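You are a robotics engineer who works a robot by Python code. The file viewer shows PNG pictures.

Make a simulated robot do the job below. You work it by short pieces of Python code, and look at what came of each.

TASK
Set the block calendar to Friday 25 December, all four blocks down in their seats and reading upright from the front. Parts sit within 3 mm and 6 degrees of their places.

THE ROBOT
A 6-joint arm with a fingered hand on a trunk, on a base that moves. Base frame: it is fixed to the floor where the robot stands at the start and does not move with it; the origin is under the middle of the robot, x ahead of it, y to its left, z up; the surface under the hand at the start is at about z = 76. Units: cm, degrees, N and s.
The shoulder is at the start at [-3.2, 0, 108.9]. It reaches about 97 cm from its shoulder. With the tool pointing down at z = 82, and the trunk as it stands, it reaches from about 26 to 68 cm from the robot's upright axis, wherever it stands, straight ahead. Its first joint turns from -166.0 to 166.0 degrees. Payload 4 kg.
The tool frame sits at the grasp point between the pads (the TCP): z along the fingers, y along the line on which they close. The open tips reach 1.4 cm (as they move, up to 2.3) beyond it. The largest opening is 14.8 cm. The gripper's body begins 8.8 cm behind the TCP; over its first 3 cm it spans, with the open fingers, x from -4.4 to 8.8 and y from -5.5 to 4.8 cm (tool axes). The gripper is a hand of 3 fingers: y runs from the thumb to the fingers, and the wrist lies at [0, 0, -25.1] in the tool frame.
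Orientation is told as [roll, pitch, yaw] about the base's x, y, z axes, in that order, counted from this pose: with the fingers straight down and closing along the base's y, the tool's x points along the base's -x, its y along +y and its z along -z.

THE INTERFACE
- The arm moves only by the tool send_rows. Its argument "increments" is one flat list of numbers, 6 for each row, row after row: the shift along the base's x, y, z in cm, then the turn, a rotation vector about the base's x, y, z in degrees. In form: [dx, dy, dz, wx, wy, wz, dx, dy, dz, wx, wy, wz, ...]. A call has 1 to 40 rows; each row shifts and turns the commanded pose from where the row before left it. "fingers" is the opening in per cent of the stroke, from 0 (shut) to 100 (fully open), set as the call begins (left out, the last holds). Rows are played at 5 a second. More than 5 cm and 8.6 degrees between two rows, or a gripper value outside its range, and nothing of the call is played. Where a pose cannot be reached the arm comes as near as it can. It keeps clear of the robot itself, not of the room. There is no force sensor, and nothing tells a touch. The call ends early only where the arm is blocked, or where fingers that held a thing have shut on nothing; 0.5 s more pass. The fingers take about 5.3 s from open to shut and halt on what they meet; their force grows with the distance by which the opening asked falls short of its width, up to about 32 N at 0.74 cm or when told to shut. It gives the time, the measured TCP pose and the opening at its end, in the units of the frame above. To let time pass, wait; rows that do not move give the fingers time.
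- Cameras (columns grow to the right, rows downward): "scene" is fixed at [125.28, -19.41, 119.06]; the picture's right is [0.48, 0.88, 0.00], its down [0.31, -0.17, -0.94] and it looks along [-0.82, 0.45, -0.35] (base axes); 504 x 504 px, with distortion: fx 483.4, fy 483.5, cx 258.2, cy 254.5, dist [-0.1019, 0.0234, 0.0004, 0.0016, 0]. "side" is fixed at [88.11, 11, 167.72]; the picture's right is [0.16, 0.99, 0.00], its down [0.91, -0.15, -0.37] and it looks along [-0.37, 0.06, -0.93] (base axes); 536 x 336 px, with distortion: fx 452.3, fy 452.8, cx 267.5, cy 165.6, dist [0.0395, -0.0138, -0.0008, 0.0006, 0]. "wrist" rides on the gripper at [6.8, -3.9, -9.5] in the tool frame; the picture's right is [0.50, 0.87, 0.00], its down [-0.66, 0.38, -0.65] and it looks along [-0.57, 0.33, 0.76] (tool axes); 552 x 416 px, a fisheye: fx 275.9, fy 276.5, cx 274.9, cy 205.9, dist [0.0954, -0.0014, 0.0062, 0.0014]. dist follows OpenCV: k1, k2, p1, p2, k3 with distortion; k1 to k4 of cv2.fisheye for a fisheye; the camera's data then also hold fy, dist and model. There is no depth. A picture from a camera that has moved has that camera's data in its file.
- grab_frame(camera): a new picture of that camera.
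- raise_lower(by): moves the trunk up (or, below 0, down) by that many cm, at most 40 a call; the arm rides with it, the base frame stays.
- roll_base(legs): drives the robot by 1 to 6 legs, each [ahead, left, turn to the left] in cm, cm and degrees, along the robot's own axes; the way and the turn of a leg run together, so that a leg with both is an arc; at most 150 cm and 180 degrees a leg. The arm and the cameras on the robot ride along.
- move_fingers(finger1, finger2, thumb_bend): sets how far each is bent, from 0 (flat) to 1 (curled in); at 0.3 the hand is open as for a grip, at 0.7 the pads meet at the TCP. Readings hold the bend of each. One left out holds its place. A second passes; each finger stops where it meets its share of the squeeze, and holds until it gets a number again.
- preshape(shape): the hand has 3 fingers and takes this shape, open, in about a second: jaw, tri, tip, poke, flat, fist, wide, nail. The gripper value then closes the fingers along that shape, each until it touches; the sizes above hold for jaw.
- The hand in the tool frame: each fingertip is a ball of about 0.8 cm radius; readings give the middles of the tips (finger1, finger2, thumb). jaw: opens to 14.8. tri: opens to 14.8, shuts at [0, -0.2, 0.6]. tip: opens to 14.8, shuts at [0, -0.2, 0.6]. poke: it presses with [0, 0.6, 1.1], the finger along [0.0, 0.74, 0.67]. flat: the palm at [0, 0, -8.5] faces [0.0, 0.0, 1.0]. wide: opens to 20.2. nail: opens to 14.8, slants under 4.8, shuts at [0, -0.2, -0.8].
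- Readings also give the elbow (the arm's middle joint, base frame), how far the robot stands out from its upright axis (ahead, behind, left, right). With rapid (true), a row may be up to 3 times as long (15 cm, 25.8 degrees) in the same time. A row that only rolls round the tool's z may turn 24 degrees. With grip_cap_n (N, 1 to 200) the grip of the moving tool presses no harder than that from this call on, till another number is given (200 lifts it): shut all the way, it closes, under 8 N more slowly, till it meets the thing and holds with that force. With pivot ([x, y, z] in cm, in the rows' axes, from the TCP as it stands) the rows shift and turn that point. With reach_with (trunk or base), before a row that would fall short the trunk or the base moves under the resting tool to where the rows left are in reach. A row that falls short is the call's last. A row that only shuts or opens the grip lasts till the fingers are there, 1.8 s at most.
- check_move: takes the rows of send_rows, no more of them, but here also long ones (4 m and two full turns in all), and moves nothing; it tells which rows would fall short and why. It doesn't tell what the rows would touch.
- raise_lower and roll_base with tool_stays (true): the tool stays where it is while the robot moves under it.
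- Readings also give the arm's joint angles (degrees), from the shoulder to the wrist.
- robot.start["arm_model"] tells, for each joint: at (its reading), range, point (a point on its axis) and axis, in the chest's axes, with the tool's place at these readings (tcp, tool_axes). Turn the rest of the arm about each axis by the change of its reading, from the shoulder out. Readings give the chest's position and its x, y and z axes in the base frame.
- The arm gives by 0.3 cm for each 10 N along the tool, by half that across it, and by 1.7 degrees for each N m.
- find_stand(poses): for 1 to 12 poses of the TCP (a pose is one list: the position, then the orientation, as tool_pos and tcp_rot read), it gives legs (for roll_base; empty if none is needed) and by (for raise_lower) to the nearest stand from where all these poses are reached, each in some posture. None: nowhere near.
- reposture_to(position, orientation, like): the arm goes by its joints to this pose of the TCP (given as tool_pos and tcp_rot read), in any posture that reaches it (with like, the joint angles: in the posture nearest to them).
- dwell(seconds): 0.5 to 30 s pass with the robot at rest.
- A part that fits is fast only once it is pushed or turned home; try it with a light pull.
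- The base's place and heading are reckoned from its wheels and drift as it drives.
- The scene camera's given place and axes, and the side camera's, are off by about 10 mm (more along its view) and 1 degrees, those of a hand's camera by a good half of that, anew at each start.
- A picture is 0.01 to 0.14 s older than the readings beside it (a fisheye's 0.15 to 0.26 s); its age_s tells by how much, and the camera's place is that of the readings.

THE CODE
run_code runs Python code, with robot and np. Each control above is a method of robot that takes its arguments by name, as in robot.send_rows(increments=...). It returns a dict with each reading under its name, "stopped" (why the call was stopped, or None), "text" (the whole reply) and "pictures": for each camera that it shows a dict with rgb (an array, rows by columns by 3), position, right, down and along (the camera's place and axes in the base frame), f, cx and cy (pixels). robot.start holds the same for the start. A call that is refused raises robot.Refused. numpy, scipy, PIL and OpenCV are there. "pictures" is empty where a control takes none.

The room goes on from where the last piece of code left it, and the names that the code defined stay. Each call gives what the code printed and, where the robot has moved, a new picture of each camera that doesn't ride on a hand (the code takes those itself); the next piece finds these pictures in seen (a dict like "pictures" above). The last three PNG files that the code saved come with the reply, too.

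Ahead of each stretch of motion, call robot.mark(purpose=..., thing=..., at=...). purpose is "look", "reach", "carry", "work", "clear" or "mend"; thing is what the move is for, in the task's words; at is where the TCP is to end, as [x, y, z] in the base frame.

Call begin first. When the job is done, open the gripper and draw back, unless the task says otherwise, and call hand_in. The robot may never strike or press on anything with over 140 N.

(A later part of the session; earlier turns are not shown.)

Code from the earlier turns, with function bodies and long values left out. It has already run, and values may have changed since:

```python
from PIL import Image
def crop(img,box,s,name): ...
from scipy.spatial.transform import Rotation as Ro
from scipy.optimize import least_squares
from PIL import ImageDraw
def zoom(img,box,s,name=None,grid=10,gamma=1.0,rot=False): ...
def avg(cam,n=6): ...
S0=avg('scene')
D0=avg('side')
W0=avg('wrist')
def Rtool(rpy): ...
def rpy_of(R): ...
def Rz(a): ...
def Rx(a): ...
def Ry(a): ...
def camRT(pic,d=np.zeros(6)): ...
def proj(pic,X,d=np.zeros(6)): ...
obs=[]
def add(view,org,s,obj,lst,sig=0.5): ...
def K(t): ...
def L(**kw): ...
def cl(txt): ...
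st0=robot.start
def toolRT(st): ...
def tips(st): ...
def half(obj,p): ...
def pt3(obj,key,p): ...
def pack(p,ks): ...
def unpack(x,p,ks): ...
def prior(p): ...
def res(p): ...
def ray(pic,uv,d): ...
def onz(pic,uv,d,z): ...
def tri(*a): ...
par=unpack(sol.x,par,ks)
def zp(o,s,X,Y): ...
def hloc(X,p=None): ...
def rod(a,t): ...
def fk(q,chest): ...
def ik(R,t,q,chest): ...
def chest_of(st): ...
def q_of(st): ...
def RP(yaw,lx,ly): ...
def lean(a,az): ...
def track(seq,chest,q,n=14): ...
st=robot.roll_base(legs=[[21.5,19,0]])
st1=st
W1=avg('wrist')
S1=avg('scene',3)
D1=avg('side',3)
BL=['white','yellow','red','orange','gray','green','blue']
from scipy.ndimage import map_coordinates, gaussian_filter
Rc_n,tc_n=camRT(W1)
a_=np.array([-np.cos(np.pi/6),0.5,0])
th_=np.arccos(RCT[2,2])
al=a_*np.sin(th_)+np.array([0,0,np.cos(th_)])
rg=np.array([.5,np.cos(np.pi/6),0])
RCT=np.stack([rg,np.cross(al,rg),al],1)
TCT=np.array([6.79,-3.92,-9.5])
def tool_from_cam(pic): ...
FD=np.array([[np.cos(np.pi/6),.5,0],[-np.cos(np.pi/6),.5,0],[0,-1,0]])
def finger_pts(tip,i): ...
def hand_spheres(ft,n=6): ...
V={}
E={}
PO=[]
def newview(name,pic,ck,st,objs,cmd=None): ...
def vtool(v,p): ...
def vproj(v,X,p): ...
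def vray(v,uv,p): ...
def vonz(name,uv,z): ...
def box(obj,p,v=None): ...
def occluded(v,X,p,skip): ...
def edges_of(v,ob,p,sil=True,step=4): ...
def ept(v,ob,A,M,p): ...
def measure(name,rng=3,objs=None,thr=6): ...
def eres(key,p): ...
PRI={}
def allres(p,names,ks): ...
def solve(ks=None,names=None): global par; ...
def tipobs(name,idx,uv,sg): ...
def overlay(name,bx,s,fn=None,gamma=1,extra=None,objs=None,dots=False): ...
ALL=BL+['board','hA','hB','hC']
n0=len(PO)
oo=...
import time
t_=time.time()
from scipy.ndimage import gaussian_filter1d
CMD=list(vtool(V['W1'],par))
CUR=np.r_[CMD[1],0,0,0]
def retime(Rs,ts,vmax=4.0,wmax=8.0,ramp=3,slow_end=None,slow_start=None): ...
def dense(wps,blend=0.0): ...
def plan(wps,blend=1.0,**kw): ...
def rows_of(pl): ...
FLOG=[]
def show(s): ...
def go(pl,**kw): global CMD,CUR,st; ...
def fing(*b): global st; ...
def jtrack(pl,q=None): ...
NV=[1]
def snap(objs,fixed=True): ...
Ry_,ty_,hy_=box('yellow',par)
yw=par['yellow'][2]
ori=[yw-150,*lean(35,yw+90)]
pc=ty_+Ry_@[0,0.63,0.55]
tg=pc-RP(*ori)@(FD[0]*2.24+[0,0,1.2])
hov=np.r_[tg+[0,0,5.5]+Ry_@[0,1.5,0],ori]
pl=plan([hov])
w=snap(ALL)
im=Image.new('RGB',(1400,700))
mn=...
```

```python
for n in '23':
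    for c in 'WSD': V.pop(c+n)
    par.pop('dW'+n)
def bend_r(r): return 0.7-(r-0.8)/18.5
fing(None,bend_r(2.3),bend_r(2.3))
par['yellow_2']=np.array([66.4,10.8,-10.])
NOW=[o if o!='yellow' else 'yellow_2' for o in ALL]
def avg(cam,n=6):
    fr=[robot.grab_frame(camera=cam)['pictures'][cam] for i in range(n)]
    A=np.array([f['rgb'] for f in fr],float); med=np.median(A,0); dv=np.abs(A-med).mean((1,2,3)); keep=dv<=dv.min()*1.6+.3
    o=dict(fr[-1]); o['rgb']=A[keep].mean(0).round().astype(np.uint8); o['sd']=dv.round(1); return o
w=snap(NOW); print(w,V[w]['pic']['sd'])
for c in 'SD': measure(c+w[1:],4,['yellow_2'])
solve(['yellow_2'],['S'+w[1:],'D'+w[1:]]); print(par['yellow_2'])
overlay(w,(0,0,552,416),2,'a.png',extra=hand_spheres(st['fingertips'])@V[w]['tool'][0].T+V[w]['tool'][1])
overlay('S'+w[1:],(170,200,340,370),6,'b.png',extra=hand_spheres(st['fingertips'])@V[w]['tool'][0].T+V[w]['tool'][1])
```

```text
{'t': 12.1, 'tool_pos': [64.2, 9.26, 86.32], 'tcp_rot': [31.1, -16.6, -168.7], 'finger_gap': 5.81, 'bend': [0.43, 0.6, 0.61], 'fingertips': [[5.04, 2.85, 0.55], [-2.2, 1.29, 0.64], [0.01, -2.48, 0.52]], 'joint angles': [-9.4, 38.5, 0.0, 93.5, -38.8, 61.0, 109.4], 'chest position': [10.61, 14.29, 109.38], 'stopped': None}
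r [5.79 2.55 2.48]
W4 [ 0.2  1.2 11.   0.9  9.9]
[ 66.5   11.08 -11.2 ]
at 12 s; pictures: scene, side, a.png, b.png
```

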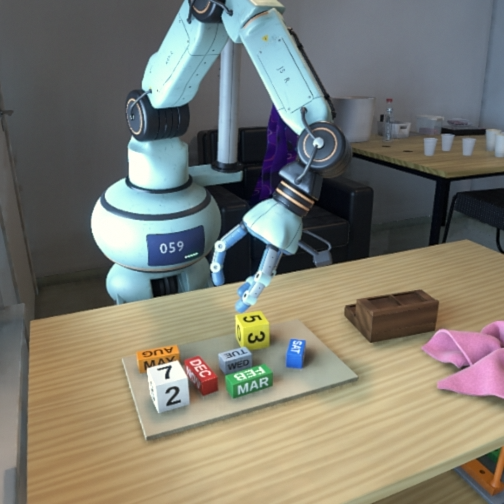

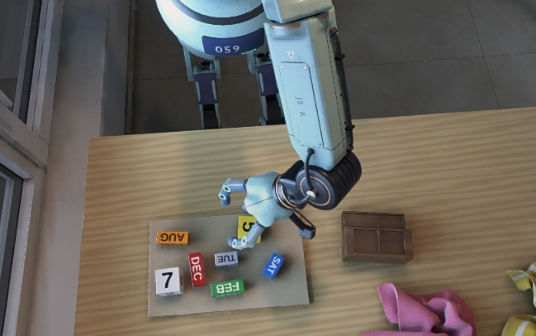

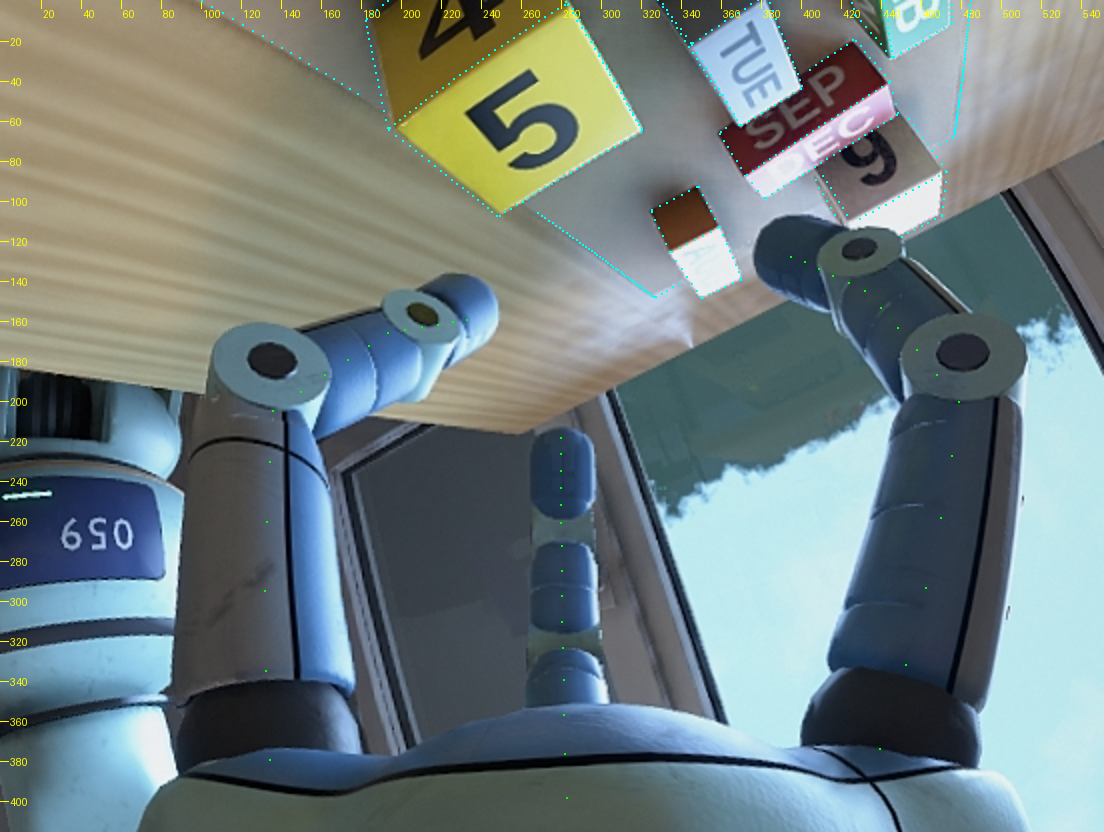

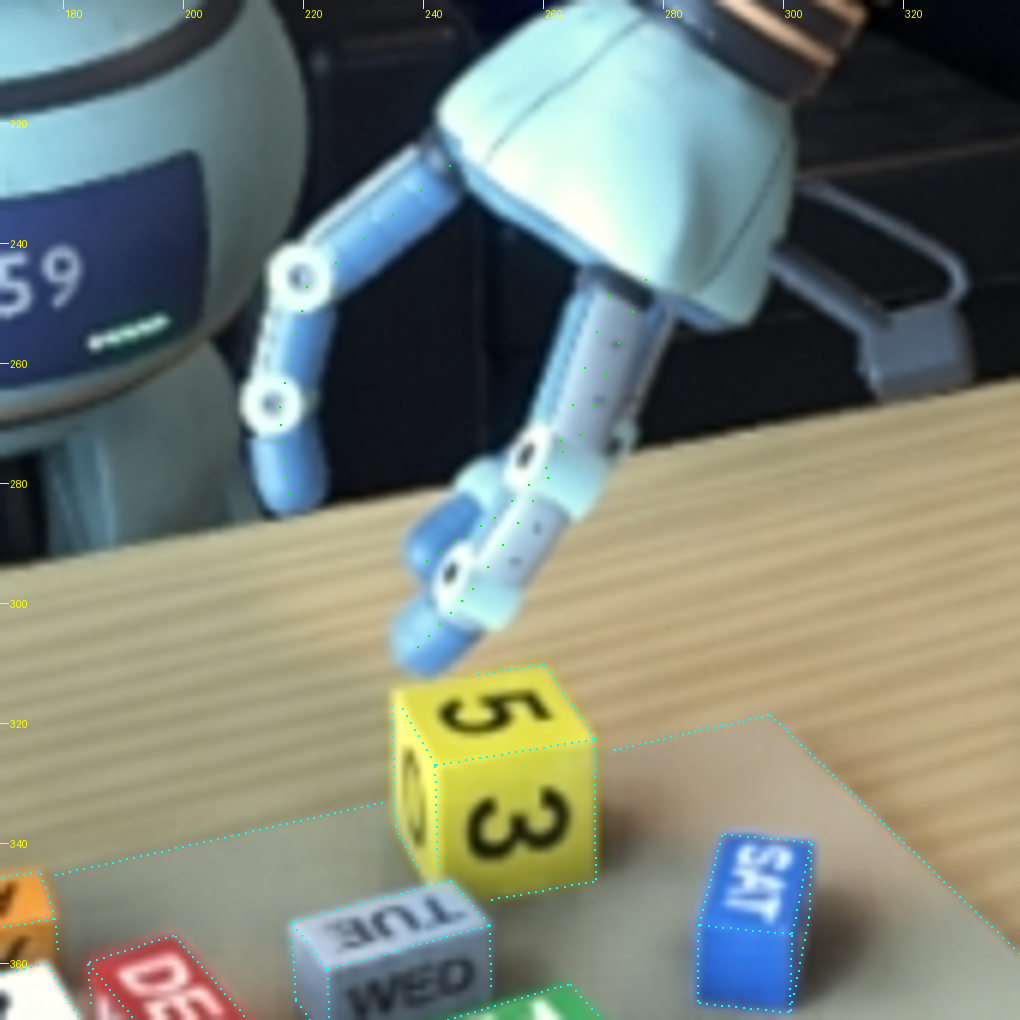

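```python
def finger_pts(tip,i):
    r=tip@FD[i]; b=np.array([3.7,-8.9]); e=np.array([r,tip[2]])-b; Ln=np.linalg.norm(e); u=e/Ln; n=np.array([u[1],-u[0]])
    sag=np.sqrt(max(10.56**2-Ln**2,0.1))*0.48
    return np.array([FD[i]*a+[0,0,z] for a,z in [b,b+e*0.475+n*sag,b+e*0.81+n*sag*0.58,b+e]])
def rep(nm): print(nm,{k[1]:'%d %.2f/%.2f'%(len(E[k][0]),np.median(eres(k,par)),np.median(abs(eres(k,par)))) for k in E if k[0]==nm})
for it in range(2):
    measure('W4',4-it*1.5); measure('S4',2,['yellow_2']); measure('D4',2,['yellow_2']); solve()
for k in par: print(k,par[k])
rep('W4')
def sdf(X,bx):
    R,t,h=bx; q=np.abs((X-t)@R)-h; return np.linalg.norm(np.clip(q,0,None),axis=1)+np.minimum(q.max(1),0)
def ftips(r): return FD*np.array(r)[:,None]+[0,0,0.57]
BODY=np.array([[*(FD[i][:2]*3.3),-10.2,1.7] for i in range(3)]+[[7.3,-4.2,-10.3,1.9],[0,0,-12,4],[0,0,-17,3.6],[0,0,-25.1,6.5]])
def clear(pl,r,objs):
    S=hand_spheres(ftips(r)); rad=np.tile(np.r_[np.full(6,.95),np.linspace(.95,.85,6),np.full(6,.83)],3); S=np.r_[S,BODY[:,:3]]; rad=np.r_[rad,BODY[:,3]]
    X=np.concatenate([S@RP(*v[3:]).T+v[:3] for v in pl]); rr=np.tile(rad,len(pl))
    o={ob:round(float((sdf(X,box(ob,par))-rr).min()),2) for ob in objs}; o['table']=round(float((X[:,2]-rr).min()-par['zt'][0]),2); return o
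Ry_,ty_,hy_=box('yellow_2',par); yw=par['yellow_2'][2]
ori=[yw-150,*lean(35,yw+90)]; pc=ty_+Ry_@[0,0.55,0.45]
tg=pc-RP(*ori)@(FD[0]*(hy_[0]+0.8-0.72)+[0,0,0.57]); print(tg)
g=np.r_[tg,ori]; up=g.copy(); up[:3]+=Ry_@[0,0,4.2]
pl=plan([up,g],blend=0.6,vmax=2.5,slow_end=0.7); print(len(pl),clear(pl,[5.79,2.5,2.5],NOW))
```

```text
cs [-0.16  0.7  -0.82 -0.94 -0.1   0.56]
cd [-0.52  0.13  0.02 -0.42  0.46  0.3 ]
cw [-0.28  0.59 -0.53  0.08  0.06  0.26]
zt [76.16]
zb [77.05]
dims [4.32 2.33 6.07 4.33]
white [73.83 -5.57 -2.82]
yellow [ 65.69   5.97 -13.9 ]
red [72.27 -0.27  2.3 ]
orange [ 65.44  -4.29 -10.46]
gray [71.36  5.57 -2.17]
green [76.76  5.08 -1.94]
blue [ 74.19  14.36 -39.86]
board [71.41  5.53 -5.42 18.62 30.71]
holder [ 67.01  36.47 -11.87]
hd [12.59  9.73  4.2   2.18  5.45  5.96]
rho [0.06 0.1 ]
dW0 [ 0.55  0.17 -0.08 -0.04  0.02  0.17]
dW1 [-0.01 -0.05 -0.    0.02 -0.02 -0.02]
yellow_2 [ 66.51  10.98 -11.35]
dW4 [ 0.01  0.06  0.04 -0.01  0.02  0.02]
W4 {'white': '23 0.01/0.10', 'yellow_2': '55 0.07/0.09', 'red': '38 -0.11/0.16', 'orange': '34 -0.27/0.27', 'gray': '37 0.09/0.16', 'green': '16 -0.03/0.05', 'board': '12 -0.26/0.84'}
[64.49 12.28 80.12]
7 {'white': 11.62, 'yellow_2': 0.5, 'red': 8.82, 'orange': 11.0, 'gray': 2.23, 'green': 5.29, 'blue': 2.56, 'board': 0.54, 'hA': 6.6, 'hB': 4.69, 'hC': 5.0, 'table': 1.42}
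at 12 s; pictures: none, as the robot has not moved
```

```python
robot.mark(purpose='reach',thing='yellow number block (5)',at=[float(x) for x in tg])
go(pl,grip_cap_n=12)
w=snap(NOW); overlay(w,(0,0,552,416),2,'a.png')
R,t=V[w]['tool']; print((np.array(st['fingertips'])@R.T+t-ty_)@Ry_)
```

```text
{'t': 13.8, 'tool_pos': [64.59, 12.06, 80.09], 'tcp_rot': [31.3, -16.7, -166.2], 'finger_gap': 5.81, 'bend': [0.43, 0.61, 0.61], 'fingertips': [[5.04, 2.85, 0.55], [-2.15, 1.21, 0.62], [0.01, -2.48, 0.52]], 'joint angles': [-12.4, 46.1, 0.0, 91.2, -41.0, 57.5, 113.9], 'chest position': [10.62, 14.29, 109.38], 'stopped': None}
rows 7 err [ 0.1  -0.22 -0.03] [-0.07  0.02 -0.14]
[[ 3.64  0.33  0.37]
 [-3.41 -1.48  1.57]
 [-3.38  2.08 -0.81]]
at 14 s; pictures: scene, side, a.png
```

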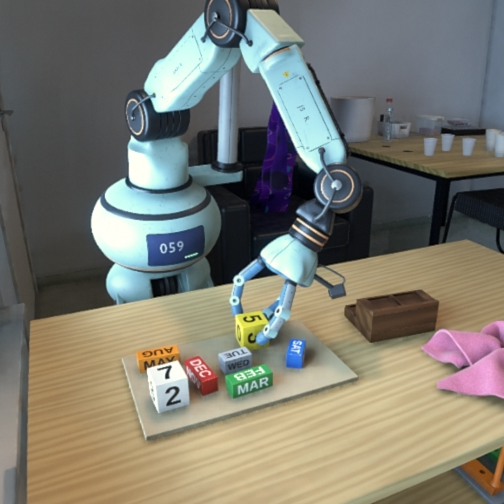

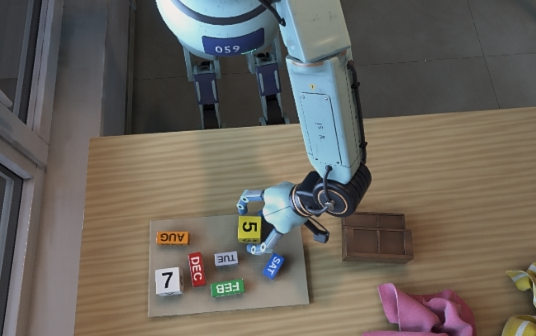

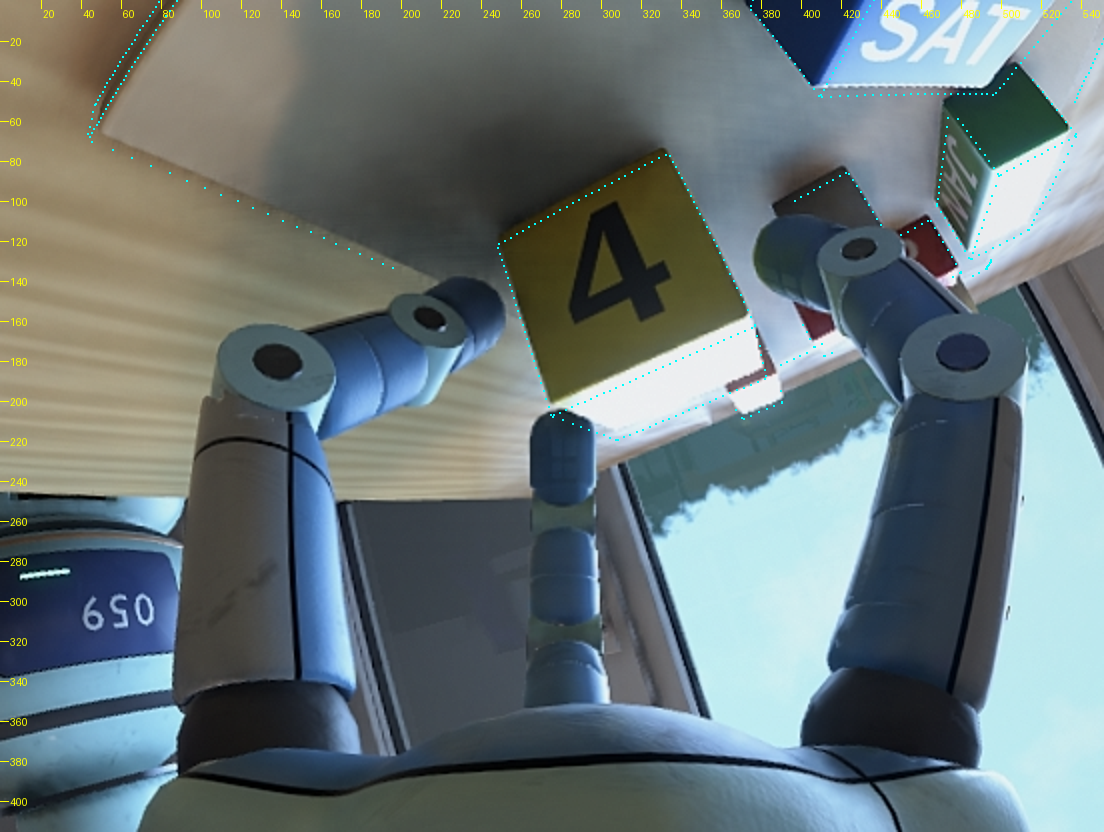

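```python
def drop(w):
    for c in 'WSD':
        V.pop(c+w[1:],None)
        for k in [k for k in E if k[0]==c+w[1:]]: E.pop(k)
    par.pop('d'+w,None)
drop(w)
fing(bend_r(4.3),0.69,0.69)
w=snap(NOW); overlay(w,(0,0,552,416),2,'a.png')
R,t=V[w]['tool']; print((np.array(st['fingertips'])@R.T+t-ty_)@Ry_); print(st['text'])
```

```text
{'t': 15.1, 'tool_pos': [64.57, 12.06, 80.1], 'tcp_rot': [31.2, -16.7, -166.2], 'finger_gap': 4.1, 'bend': [0.47, 0.66, 0.69], 'fingertips': [[4.3, 2.55, 0.62], [-1.22, 0.75, 0.79], [0.01, -1.02, 0.67]], 'joint angles': [-12.4, 46.1, 0.0, 91.2, -41.0, 57.5, 113.8], 'chest position': [10.62, 14.29, 109.38], 'stopped': None}
r [5.   1.43 1.02]
[[ 2.83  0.19  0.38]
 [-2.85 -0.88  0.94]
 [-2.67  0.95 -0.2 ]]
t: 15.1
tool_pos: [64.57, 12.06, 80.1]
tcp_rot: [31.2, -16.7, -166.2]
finger_gap: 4.1
shape: fingers
bend: [0.47, 0.66, 0.69]
fingertips: [[4.3, 2.55, 0.62], [-1.22, 0.75, 0.79], [0.01, -1.02, 0.67]]
joint angles: [-12.4, 46.1, 0.0, 91.2, -41.0, 57.5, 113.8]
elbow: [45.85, 20.36, 127.38]
trunk travel left (down, up): [-24.1, 7.6]
robot x, y, heading: [16.75, 14.22, -0.2]
stands out: [56.6, 29.7, 34.4, 26.0]
chest position: [10.62, 14.29, 109.38]
chest axes: [[0.9871, -0.0008, -0.1599], [0.0008, 1.0, 0.0], [0.1599, -0.0001, 0.9871]]
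at 15 s; pictures: scene, side, a.png
```

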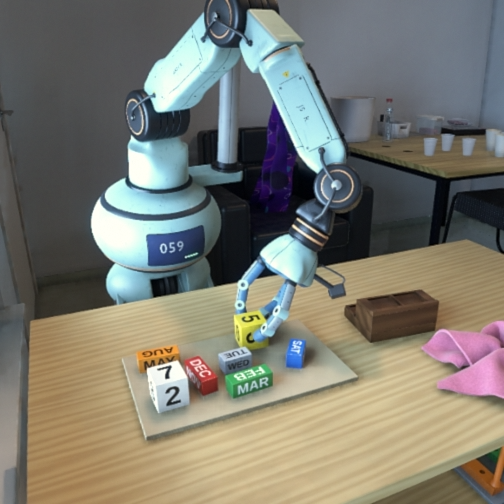

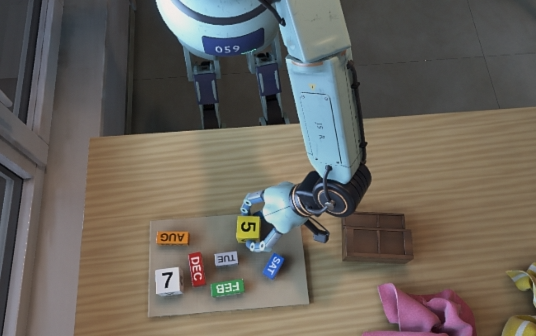

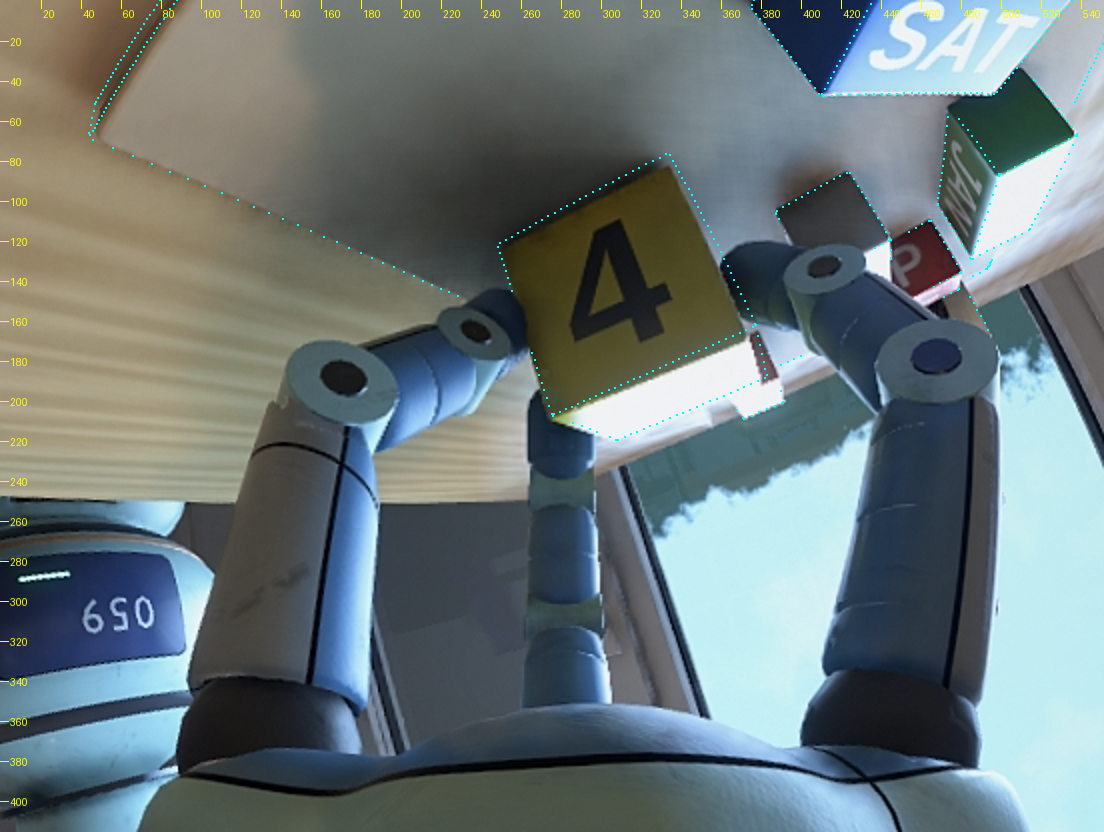

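```python
def edges_of(v,ob,p,sil=True,step=4):
    R,t,h=box(ob,p,v); o=(vray(v,[(200,200)],p)[0]-t)@R; A=[];M=[];Ax=[]; inner=('_h' in ob or '_f' in ob) and INNER[0]
    for k in range(3):
        i,j=(k+1)%3,(k+2)%3
        for si in(-1,1):
            for sj in(-1,1):
                nv=int(o[i]*si>h[i])+int(o[j]*sj>h[j])
                if nv==0 or (sil and nv==2 and not inner): continue
                a=np.zeros(3);a[i]=si;a[j]=sj; e=np.eye(3)[k]; m=np.cross(e,a*h-o); m/=np.linalg.norm(m); m*=np.sign(m@a)
                if nv==2:
                    if sil and min(abs(m[i]),abs(m[j]))<0.2: continue
                    m=a/2**.5
                uv=vproj(v,np.array([(a-e)*h,(a+e)*h])@R.T+t,p); n=int(np.clip(np.linalg.norm(uv[1]-uv[0])/step,2,14 if sil else 400)); lim=1-0.35/h[k] if sil else 1
                if lim<0.2: continue
                for s in np.linspace(-lim,lim,n): A.append(a+e*s);M.append(m);Ax.append(e)
    return np.array(A),np.array(M),np.array(Ax)
INNER=[True]
def to_hand(ob,new,w):
    Rb,tb,_=box(ob,par,V[w]); R,t=vtool(V[w],par); par[new]=np.r_[(tb-t)@R,np.degrees(Ro.from_matrix(R.T@Rb).as_rotvec())]; swap(ob,new,w)
def swap(ob,new,w):
    global NOW
    NOW=[new if o==ob else o for o in NOW]
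    for c in 'WSD':
        if c+w[1:] in V: V[c+w[1:]]['objs']=list(NOW); E.pop((c+w[1:],ob),None)
def trio(w): return [c+w[1:] for c in 'WSD']
def fit_obj(ob,w,rngs=(7,4,2)):
    for r in rngs:
        measure(w,r,[ob]); measure('S'+w[1:],2,[ob]); measure('D'+w[1:],2,[ob]); sol=solve([ob],trio(w))
    R,t,h=box(ob,par,V[w]); print(ob,t,Ro.from_matrix(R).as_euler('xyz',degrees=True),'par',par[ob],'sd',np.sqrt(np.diag(np.linalg.pinv(sol.jac.T@sol.jac))))
to_hand('yellow_2','yellow_h',w); fit_obj('yellow_h',w)
measure(w,3); t_=time.time(); solve(); print(time.time()-t_); rep(w)
for k in ['cw','zt','zb','dims','holder','hd','d'+w,'yellow_h']: print(k,par[k])
overlay(w,(200,40,420,240),5,'a.png',dots=True)
def hpose(loc,p=None):
    p=p or par; q=p['holder']; return Rz(q[2])@np.array(loc)+[q[0],q[1],p['zt'][0]]
def toP(R,t,near):
    z=-R[:,2]; a=np.degrees(np.arccos(np.clip(z[2],-1,1))); l=z[:2]/(np.linalg.norm(z[:2])+1e-12)*a
    M=RP(0,*l).T@R; yaw=-np.degrees(np.arctan2(M[1,0],M[0,0])); yaw+=360*round((near-yaw)/360); return np.r_[t,yaw,l]
def tool_for(ob,Rb,tb,near):
    q=par[ob]; R=Rb@Ro.from_rotvec(np.radians(q[3:])).as_matrix().T; return toP(R,tb-R@q[:3],near)
ROLL=np.array([[0,0,-1],[-1,0,0],[0,1,0.]])  # block x->-y, y->+z, z->-x
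tgt=tool_for('yellow_h',Rz(par['holder'][2])@ROLL,hpose([6.85,-2.55,4.95+2.16+2.5]),-252); print(tgt)
def jline(a,b,qa,qb,n=12):
    chs=chest_of(st); qa,e1=ik(RP(*a[3:]),a[:3],qa,chs); qb,e2=ik(RP(*b[3:]),b[:3],qb,chs); print(qa,qb,e1,e2); o=[a]
    for s in np.linspace(0,1,n)[1:-1]:
        R,t,_,_=fk(qa+(qb-qa)*s,chs); u,_,vt=np.linalg.svd(R); o.append(toP(u@vt,t,o[-1][3]))
    return o+[b]
a=CUR.copy(); a[2]+=7; b=tgt.copy(); b[2]+=2.5
wp=jline(a,b,q_of(st),[-31,42,114,52,-53,132]); print(np.array(wp))
pl=plan(wp+[tgt],blend=1.2,slow_end=0.8,slow_start=1.2); print(len(pl)); print(jtrack(pl).round(0)); print(clear(pl,[5,1.4,1],[o for o in NOW if '_h' not in o]))
print(robot.check_move(increments=[float(x) for x in rows_of(pl).ravel()])['text'])
```

```text
yellow_h [66.35 10.75 79.26] [  0.07  -1.71 -10.6 ] par [   1.67    1.24    1.15 -141.07  -37.38   14.49] sd [0.01 0.01 0.02 0.28 0.44 0.43]
3.320103168487549
W6 {'white': '6 0.03/0.09', 'yellow_h': '65 0.07/0.20', 'red': '12 -0.15/0.17', 'orange': '12 -0.11/0.15', 'gray': '23 -0.20/0.20', 'green': '48 -0.02/0.07', 'blue': '41 0.01/0.08', 'board': '9 0.22/0.27'}
cw [-0.24  0.59 -0.53  0.08 -0.01  0.23]
zt [76.14]
zb [77.02]
dims [4.31 2.33 6.07 4.3 ]
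holder [ 66.99  36.42 -11.84]
hd [12.58  9.73  4.19  2.18  5.45  5.96]
dW6 [ 0.01  0.02  0.02  0.02  0.03 -0.09]
yellow_h [   1.67    1.27    1.18 -140.98  -37.47   14.36]
[  72.73   34.69   86.68 -250.53  -54.08    9.14]
[-12.83  37.95  93.06 -38.58  62.43 109.45] [-31.3   35.05 113.4   58.28 -42.72 122.94] 0.004160432502805532 2.47058988851822e-05
[[  64.49   12.28   87.12 -161.35    6.89   34.32]
 [  64.38   18.     84.15 -164.97    4.25   22.93]
 [  64.61   23.7    82.23 -169.72    0.9    12.4 ]
 [  65.25   29.02   81.28 -175.55   -3.38    3.04]
 [  66.29   33.64   81.16 -182.4    -8.72   -4.8 ]
 [  67.66   37.3    81.69 -190.22  -15.09  -10.7 ]
 [  69.23   39.8    82.66 -198.95  -22.32  -14.28]
 [  70.81   41.05   83.88 -208.45  -30.04  -15.19]
 [  72.17   41.04   85.21 -218.58  -37.71  -13.21]
 [  73.08   39.86   86.55 -229.12  -44.7    -8.32]
 [  73.33   37.66   87.87 -239.85  -50.35   -0.73]
 [  72.73   34.69   89.18 -250.53  -54.08    9.14]]
23
[[-13.  45.  92. -41.  58. 114.   0.]
 [-13.  44.  92. -41.  58. 113.   0.]
 [-13.  41.  93. -40.  60. 111.   0.]
 [-13.  38.  94. -36.  60. 110.   0.]
 [-14.  38.  95. -31.  54. 111.   0.]
 [-15.  37.  96. -25.  48. 112.   0.]
 [-17.  37.  97. -20.  42. 112.   0.]
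 [-18.  37.  98. -14.  35. 113.   0.]
 [-19.  37. 100.  -8.  29. 114.   0.]
 [-20.  37. 101.  -3.  23. 115.   0.]
 [-21.  37. 102.   3.  17. 116.   0.]
 [-22.  36. 103.   8.  10. 118.   0.]
 [-23.  36. 104.  11.   4. 122.   0.]
 [-24.  36. 106.  28.  -3. 111.   0.]
 [-25.  36. 107.  30.  -9. 116.   0.]
 [-27.  36. 108.  34. -15. 118.   0.]
 [-28.  36. 109.  40. -22. 119.   0.]
 [-29.  35. 111.  46. -28. 120.   0.]
 [-30.  35. 112.  52. -35. 121.   0.]
 [-31.  35. 113.  57. -41. 123.   0.]
 [-31.  37. 113.  56. -43. 125.   0.]
 [-31.  38. 113.  56. -44. 126.   0.]
 [-31.  38. 113.  56. -44. 126.   0.]]
{'white': 13.71, 'red': 9.43, 'orange': 11.6, 'gray': 2.62, 'green': 5.97, 'blue': 3.01, 'board': 1.74, 'hA': 1.52, 'hB': -1.28, 'hC': 2.43, 'table': 2.62}
every row is in reach
fingertips at the last pose, as now bent (base frame): [[72.3, 29.6, 86.1], [72.8, 35.3, 85.2], [73.8, 34.9, 87.0]]
at 15 s; pictures: scene, side, a.png
```

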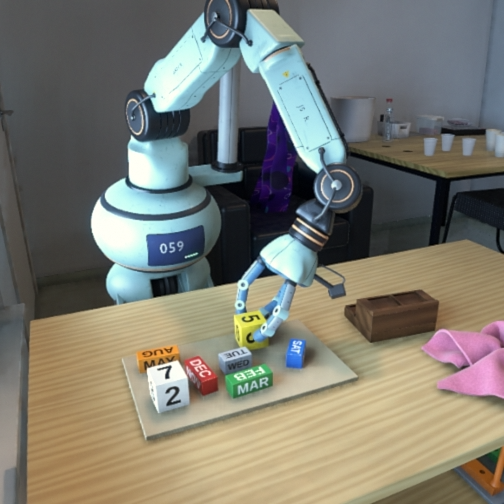

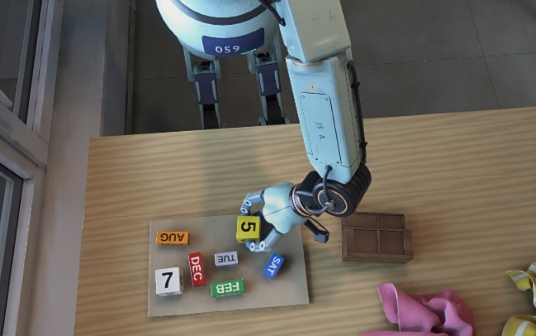

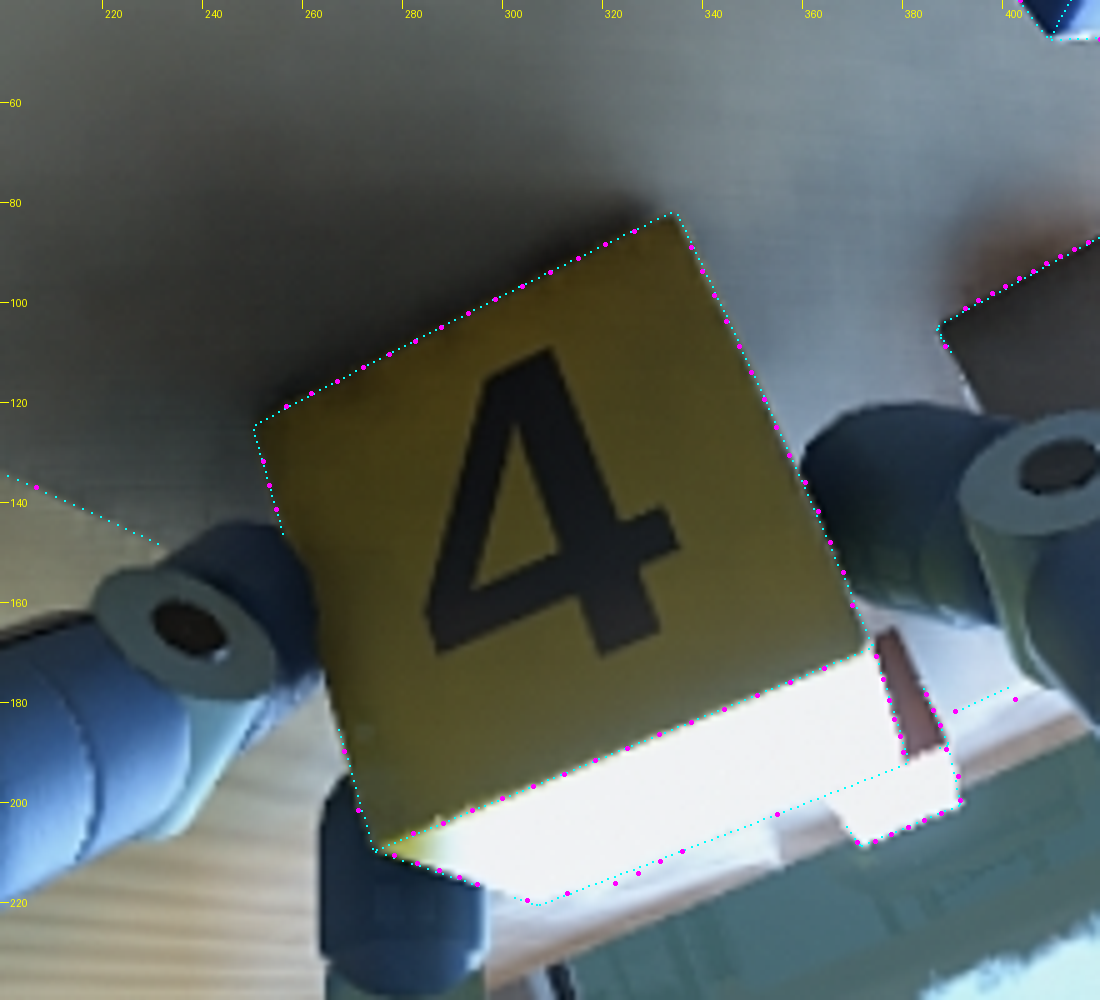

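```python
def wline(a,b,qa,qb,n=25,bump=2.0):
    chs=chest_of(st); qa,e1=ik(RP(*a[3:]),a[:3],qa,chs); qb,e2=ik(RP(*b[3:]),b[:3],qb,chs); print(qa.round(0),qb.round(0)); o=[a]
    for s in np.linspace(0,1,n)[1:-1]:
        q=qa+(qb-qa)*s; tt=a[:3]+(b[:3]-a[:3])*s+[0,0,bump*4*s*(1-s)]
        for i in range(12):
            R,t,ps,ax=fk(q,chs); q[:3]+=np.degrees(np.linalg.solve(np.cross(ax[:3],t-ps[:3]).T,tt-t))
        u,_,vt=np.linalg.svd(R); o.append(toP(u@vt,tt,o[-1][3]))
    return o+[b]
def clear_held(pl,ob,objs):
    q=par[ob]; h=half(ob.split('_')[0],par); g=np.linspace(-1,1,5); G=np.array([[x,y,z] for x in g for y in g for z in g])*h@Ro.from_rotvec(np.radians(q[3:])).as_matrix().T+q[:3]
    X=np.concatenate([G@RP(*v[3:]).T+v[:3] for v in pl]); return {o:round(float(sdf(X,box(o,par)).min()),2) for o in objs}
def others(): return [o for o in NOW if '_h' not in o]
def hold(pl,n=1): return np.r_[pl,np.tile(pl[-1],(n,1))]
def chk(pl):
    t=robot.check_move(increments=[float(x) for x in rows_of(pl).ravel()])['text']; print(t.split('\n')[0] if t.startswith('every') else t); return t.startswith('every')
wp=wline(a,b,q_of(st),[-31,42,114,52,-53,132])
pl=hold(plan(wp+[tgt],blend=1.2,slow_end=0.8,slow_start=1.2)); J=jtrack(pl); print(len(pl),J[:,3].round(0),J[:,4].round(0))
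c1=clear(pl,[5,1.4,1],others()); c2=clear_held(pl[2:],'yellow_h',others()); print(c1,c2)
if chk(pl) and min(c1.values())>0.8 and min(c2.values())>0.8:
    robot.mark(purpose='carry',thing='yellow number block (5)',at=[float(x) for x in tgt[:3]-[0,0,2.5]])
    go(pl); w=snap(NOW); overlay(w,(0,0,552,416),2,'a.png',gamma=0.8)
```

```text
[-13.  38.  93. -39.  62. 109.] [-31.  35. 113.  58. -43. 123.]
23 [-41. -41. -40. -36. -32. -27. -22. -17. -12.  -7.  -1.   5.  10.   2.  27.  34.  42.  50.  56.  56.  56.  56.  56.] [ 58.  58.  60.  60.  55.  50.  45.  39.  34.  28.  21.  15.   8.   0.  -7. -16. -25. -33. -41. -43. -44. -44. -44.]
{'white': 13.71, 'red': 9.43, 'orange': 11.6, 'gray': 2.63, 'green': 5.97, 'blue': 3.01, 'board': 1.75, 'hA': 6.0, 'hB': 2.76, 'hC': 3.97, 'table': 2.63} {'white': 12.38, 'red': 8.06, 'orange': 10.25, 'gray': 3.01, 'green': 7.73, 'blue': 4.08, 'board': 4.17, 'hA': 5.27, 'hB': 2.0, 'hC': 1.51}
every row is in reach
{'t': 20.0, 'tool_pos': [72.66, 34.64, 86.42], 'tcp_rot': [-51.3, 23.4, 98.1], 'finger_gap': 4.1, 'bend': [0.46, 0.68, 0.7], 'fingertips': [[4.69, 2.41, 0.64], [-0.83, 0.46, 0.72], [0.03, -0.61, 0.58]], 'joint angles': [-30.9, 38.8, 0.0, 112.6, 55.3, -44.3, 126.7], 'chest position': [10.62, 14.3, 109.38], 'stopped': None}
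rows 23 err [-0.07 -0.05 -0.26] [ 0.01 -0.14  0.01]
at 20 s; pictures: scene, side, a.png
```

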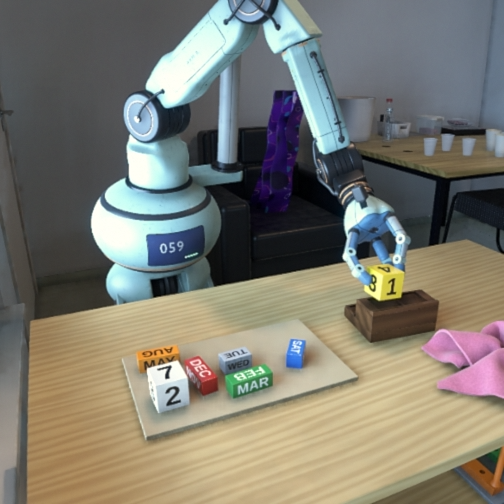

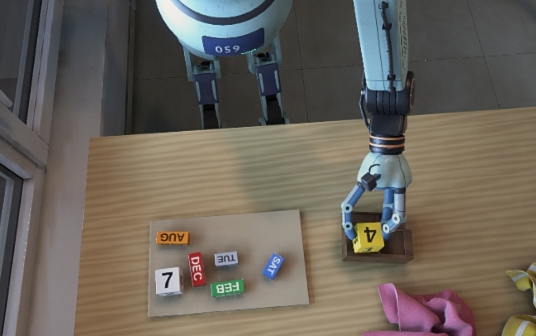

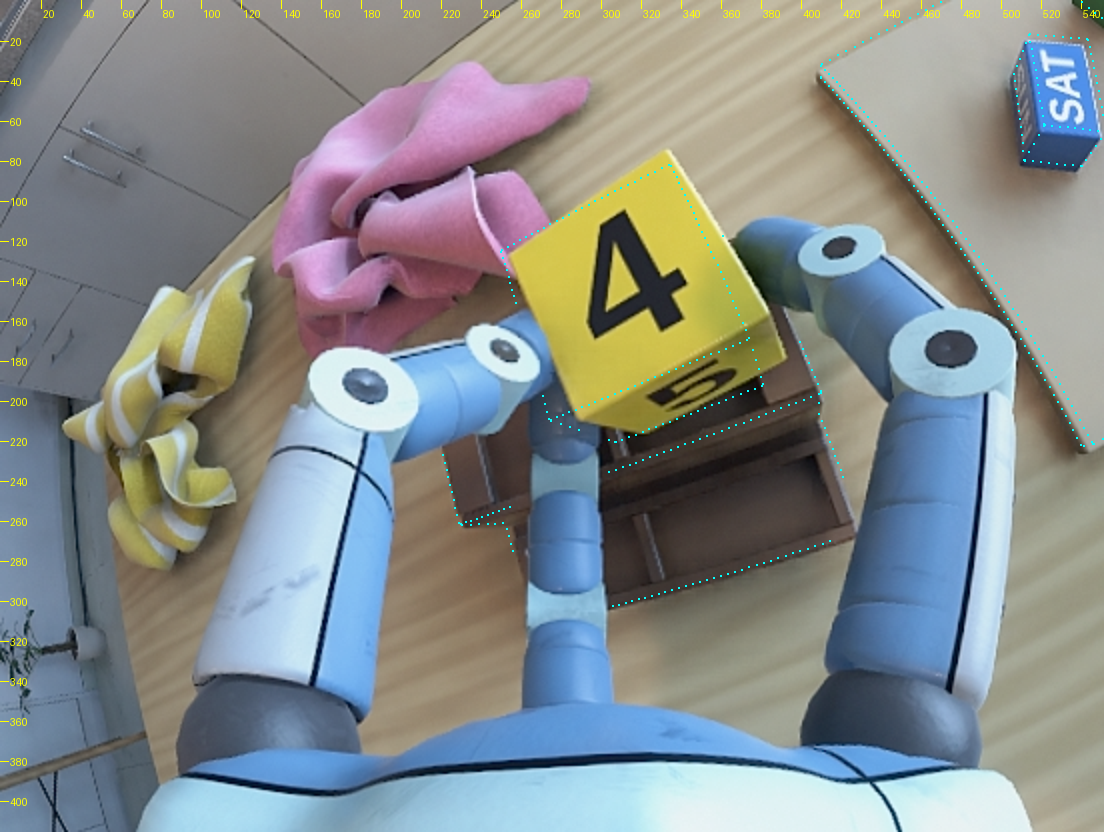

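```python
def fit_pts(ob,w,pts,names=None):
    def f(p,v):
        R,t,h=box(ob,p,v); return np.array([K(k) for k,_ in pts])*h@R.T+t
    PO.append((w,f,np.array([u for _,u in pts],float),3.)); PRI[ob]=(par[ob].copy(),np.array([1,1,1,15,15,15.]) if len(par[ob])==6 else np.array([3,3,30.])); solve([ob],[w]); solve([ob],[w]); PO.pop(); PRI.pop(ob)
to_hand('yellow_h','yellow_h2',w)
fit_pts('yellow_h2',w,[('-+-',(253,125)),('++-',(334,74)),('+++',(385,156)),('-++',(288,208)),('--+',(314,215)),('+-+',(393,180))])
fit_obj('yellow_h2',w,(3,2))
for it in range(2): measure(w,3.5-it*1.5); solve()
rep(w)
for k in ['cw','zt','zb','dims','holder','hd','d'+w,'yellow_h2']: print(k,par[k])
overlay(w,(210,60,440,320),4,'a.png',dots=True,gamma=0.7)
zoom(V[w]['pic']['rgb'],(215,145,435,315),6,'b.png',gamma=0.55)
im=Image.new('RGB',(1440,720)); im.paste(overlay('S'+w[1:],(330,235,450,355),6,gamma=.7),(0,0)); im.paste(overlay('D'+w[1:],(330,185,420,275),8,gamma=.7),(720,0)); im.save('c.png')
```

```text
yellow_h2 [73.09 31.97 85.56] [ 91.61  -3.66 -95.7 ] par [   2.11    1.41    1.2  -140.35  -30.06    8.41] sd [0.01 0.01 0.02 0.19 0.4  0.35]
W7 {'yellow_h2': '77 -0.10/0.22', 'green': '1 -0.23/0.23', 'blue': '32 0.08/0.47', 'board': '7 2.39/2.39', 'hA': '14 0.13/0.24', 'hB': '19 -0.04/0.10'}
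cw [-0.31  0.59 -0.55  0.13  0.14  0.15]
zt [76.11]
zb [76.96]
dims [4.32 2.33 6.07 4.31]
holder [ 66.87  36.5  -12.13]
hd [12.56  9.77  4.21  2.1   5.43  5.94]
dW7 [ 0.01 -0.03  0.05 -0.05 -0.    0.01]
yellow_h2 [   2.11    1.38    1.21 -140.43  -29.87    8.43]
at 20 s; pictures: a.png, b.png, c.png
```

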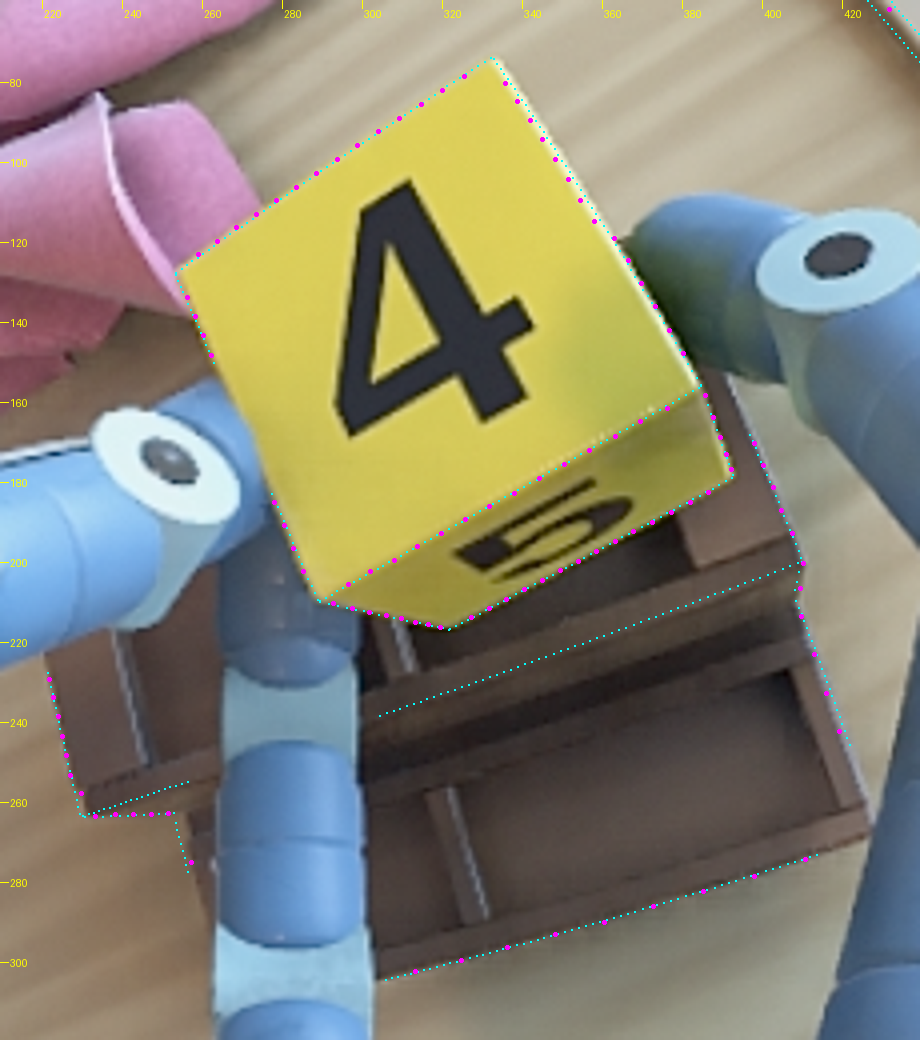

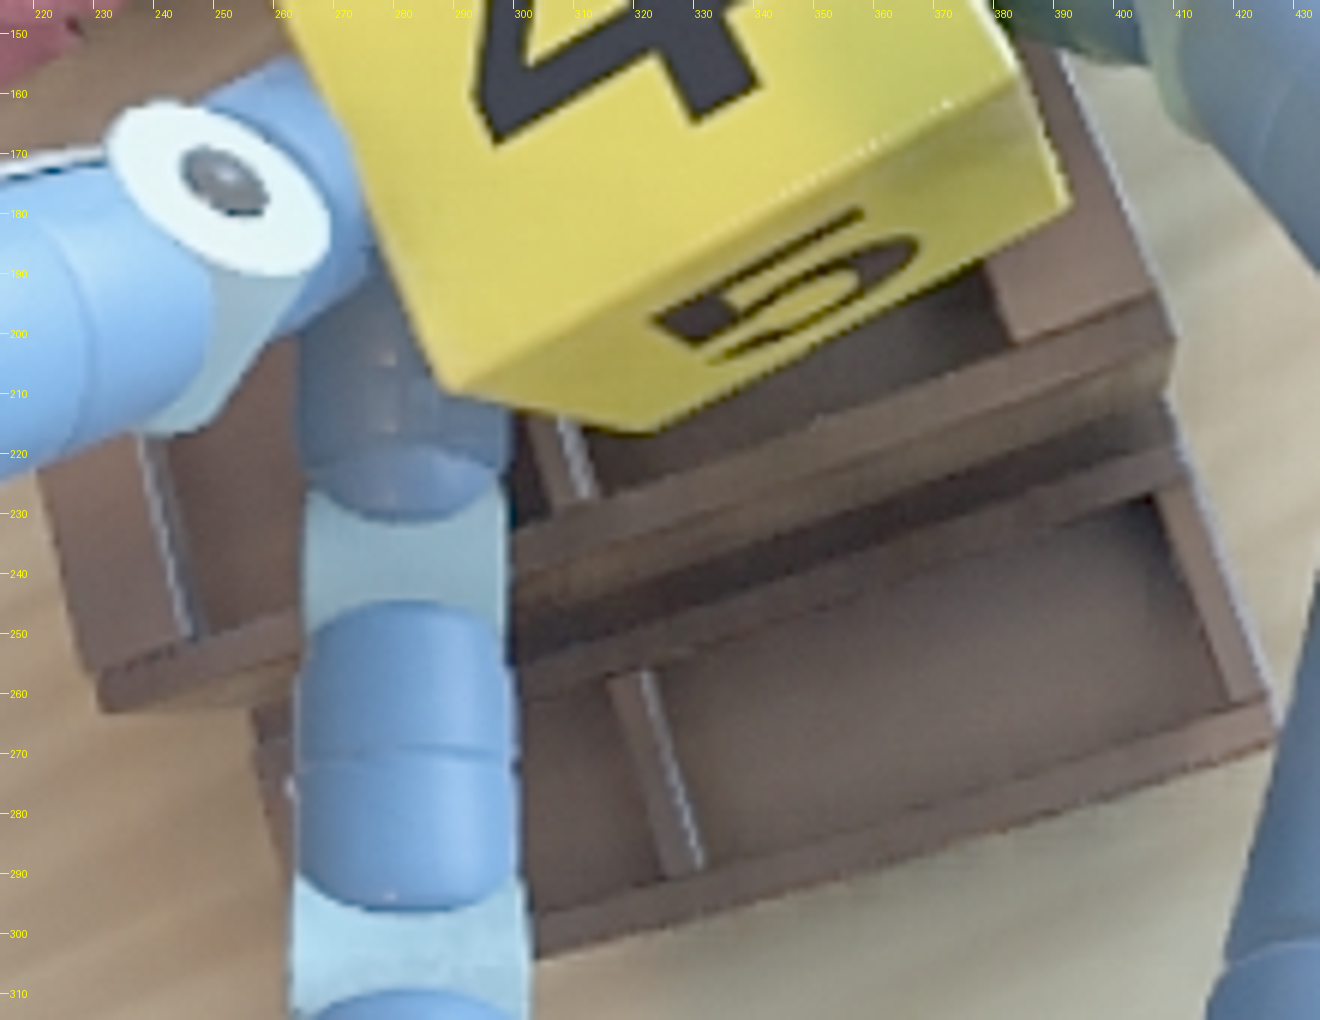

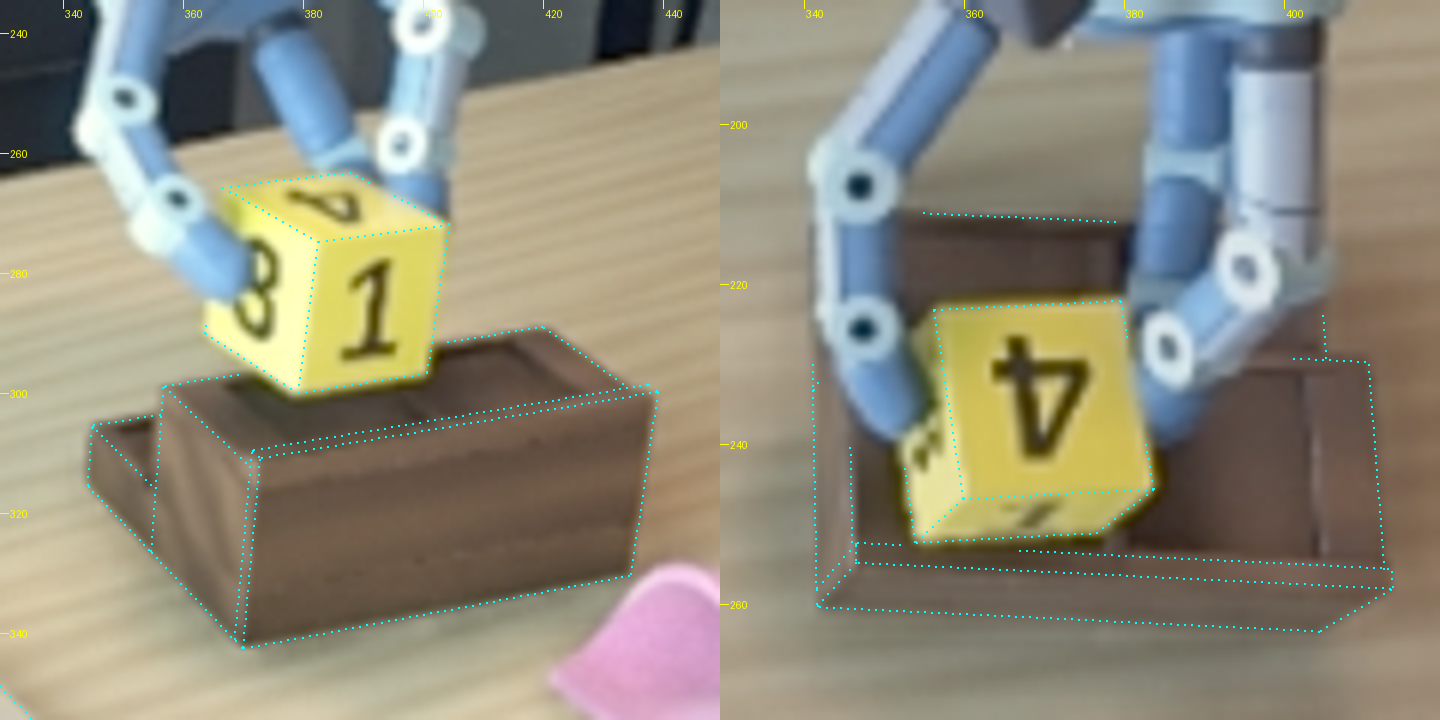

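```python
def hl(name,o,s,pts,h): return hloc(vonz(name,[zp(o,s,*a) for a in pts],par['zt'][0]+h))
h1,h2=par['hd'][3:5]
print(hl(w,(215,145),6,[(1018,345),(985,262),(600,497),(556,512),(198,638),(150,437),(1157,292),(1176,340),(100,712)],h2))
print(hl(w,(215,145),6,[(1152,495),(1232,706),(650,668),(707,868),(607,680),(665,878),(1180,440),(515,665),(1275,742),(535,960)],h1))
def onplane(name,uv,ax,val):
    t,d=vray(V[name],uv,par); t=hloc(t)[0]; d=d@Rz(par['holder'][2]); return t+d*((val-t[ax])/d[:,ax])[:,None]
print('step foot',onplane(w,[zp((215,145),6,*a) for a in[(1165,392),(250,708),(800,510),(560,598)]],0,par['hd'][2]))
print('step seam',onplane(w,[zp((215,145),6,*a) for a in[(700,522),(900,455)]],0,par['hd'][2]))
print('back seams',onplane('S1',[zp((335,280),10,*a) for a in[(520,345),(760,302),(840,287),(650,485),(985,430)]],0,par['hd'][1]))
print('front rim inner wall',onplane('S1',[zp((335,280),10,*a) for a in[(450,168),(450,192),(700,133),(700,152)]],0,4.66))
print('back rim, side cam',hl('D1',(332,200),14,[(310,735),(1020,767),(650,752)],5.9),hl('D1',(332,200),14,[(310,735),(1020,767)],h2))
print(hl('D1',(332,200),14,[(302,408),(628,420),(668,422),(998,437)],h2))
```

```text
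[[ 4.65 -4.84  5.43]
 [ 5.53 -4.83  5.43]
 [ 4.68 -0.37  5.43]
 [ 4.68  0.13  5.43]
 [ 4.69  4.59  5.43]
 [ 7.13  4.58  5.43]
 [ 4.65 -6.27  5.43]
 [ 4.15 -6.26  5.43]
 [ 4.23  6.11  5.43]]
[[ 3.09 -5.73  2.1 ]
 [ 0.57 -5.78  2.1 ]
 [ 3.08  0.51  2.1 ]
 [ 0.59  0.55  2.1 ]
 [ 3.1   1.08  2.1 ]
 [ 0.61  1.09  2.1 ]
 [ 3.56 -6.24  2.1 ]
 [ 3.63  2.17  2.1 ]
 [ 0.04 -6.1   2.1 ]
 [ 0.05  2.99  2.1 ]]
step foot [[ 4.21 -6.33  1.49]
 [ 4.21  6.15  1.7 ]
 [ 4.21 -1.92  2.81]
 [ 4.21  1.26  2.42]]
step seam [[ 4.21 -1.12  4.6 ]
 [ 4.21 -3.31  4.26]]
back seams [[ 9.77 -3.7   4.93]
 [ 9.77  0.79  4.97]
 [ 9.77  2.32  4.99]
 [ 9.77 -0.93  1.83]
 [ 9.77  5.65  1.7 ]]
front rim inner wall [[ 4.66 -2.15  5.47]
 [ 4.66 -2.11  5.01]
 [ 4.66  2.8   5.39]
 [ 4.66  2.84  5.01]]
back rim, side cam [[ 9.14 -4.91  5.9 ]
 [ 9.11  4.6   5.9 ]
 [ 9.15 -0.35  5.9 ]] [[ 9.05 -4.82  5.43]
 [ 9.02  4.74  5.43]]
[[ 4.53 -4.81  5.43]
 [ 4.48 -0.32  5.43]
 [ 4.48  0.23  5.43]
 [ 4.48  4.75  5.43]]
at 20 s; pictures: none, as the robot has not moved
```

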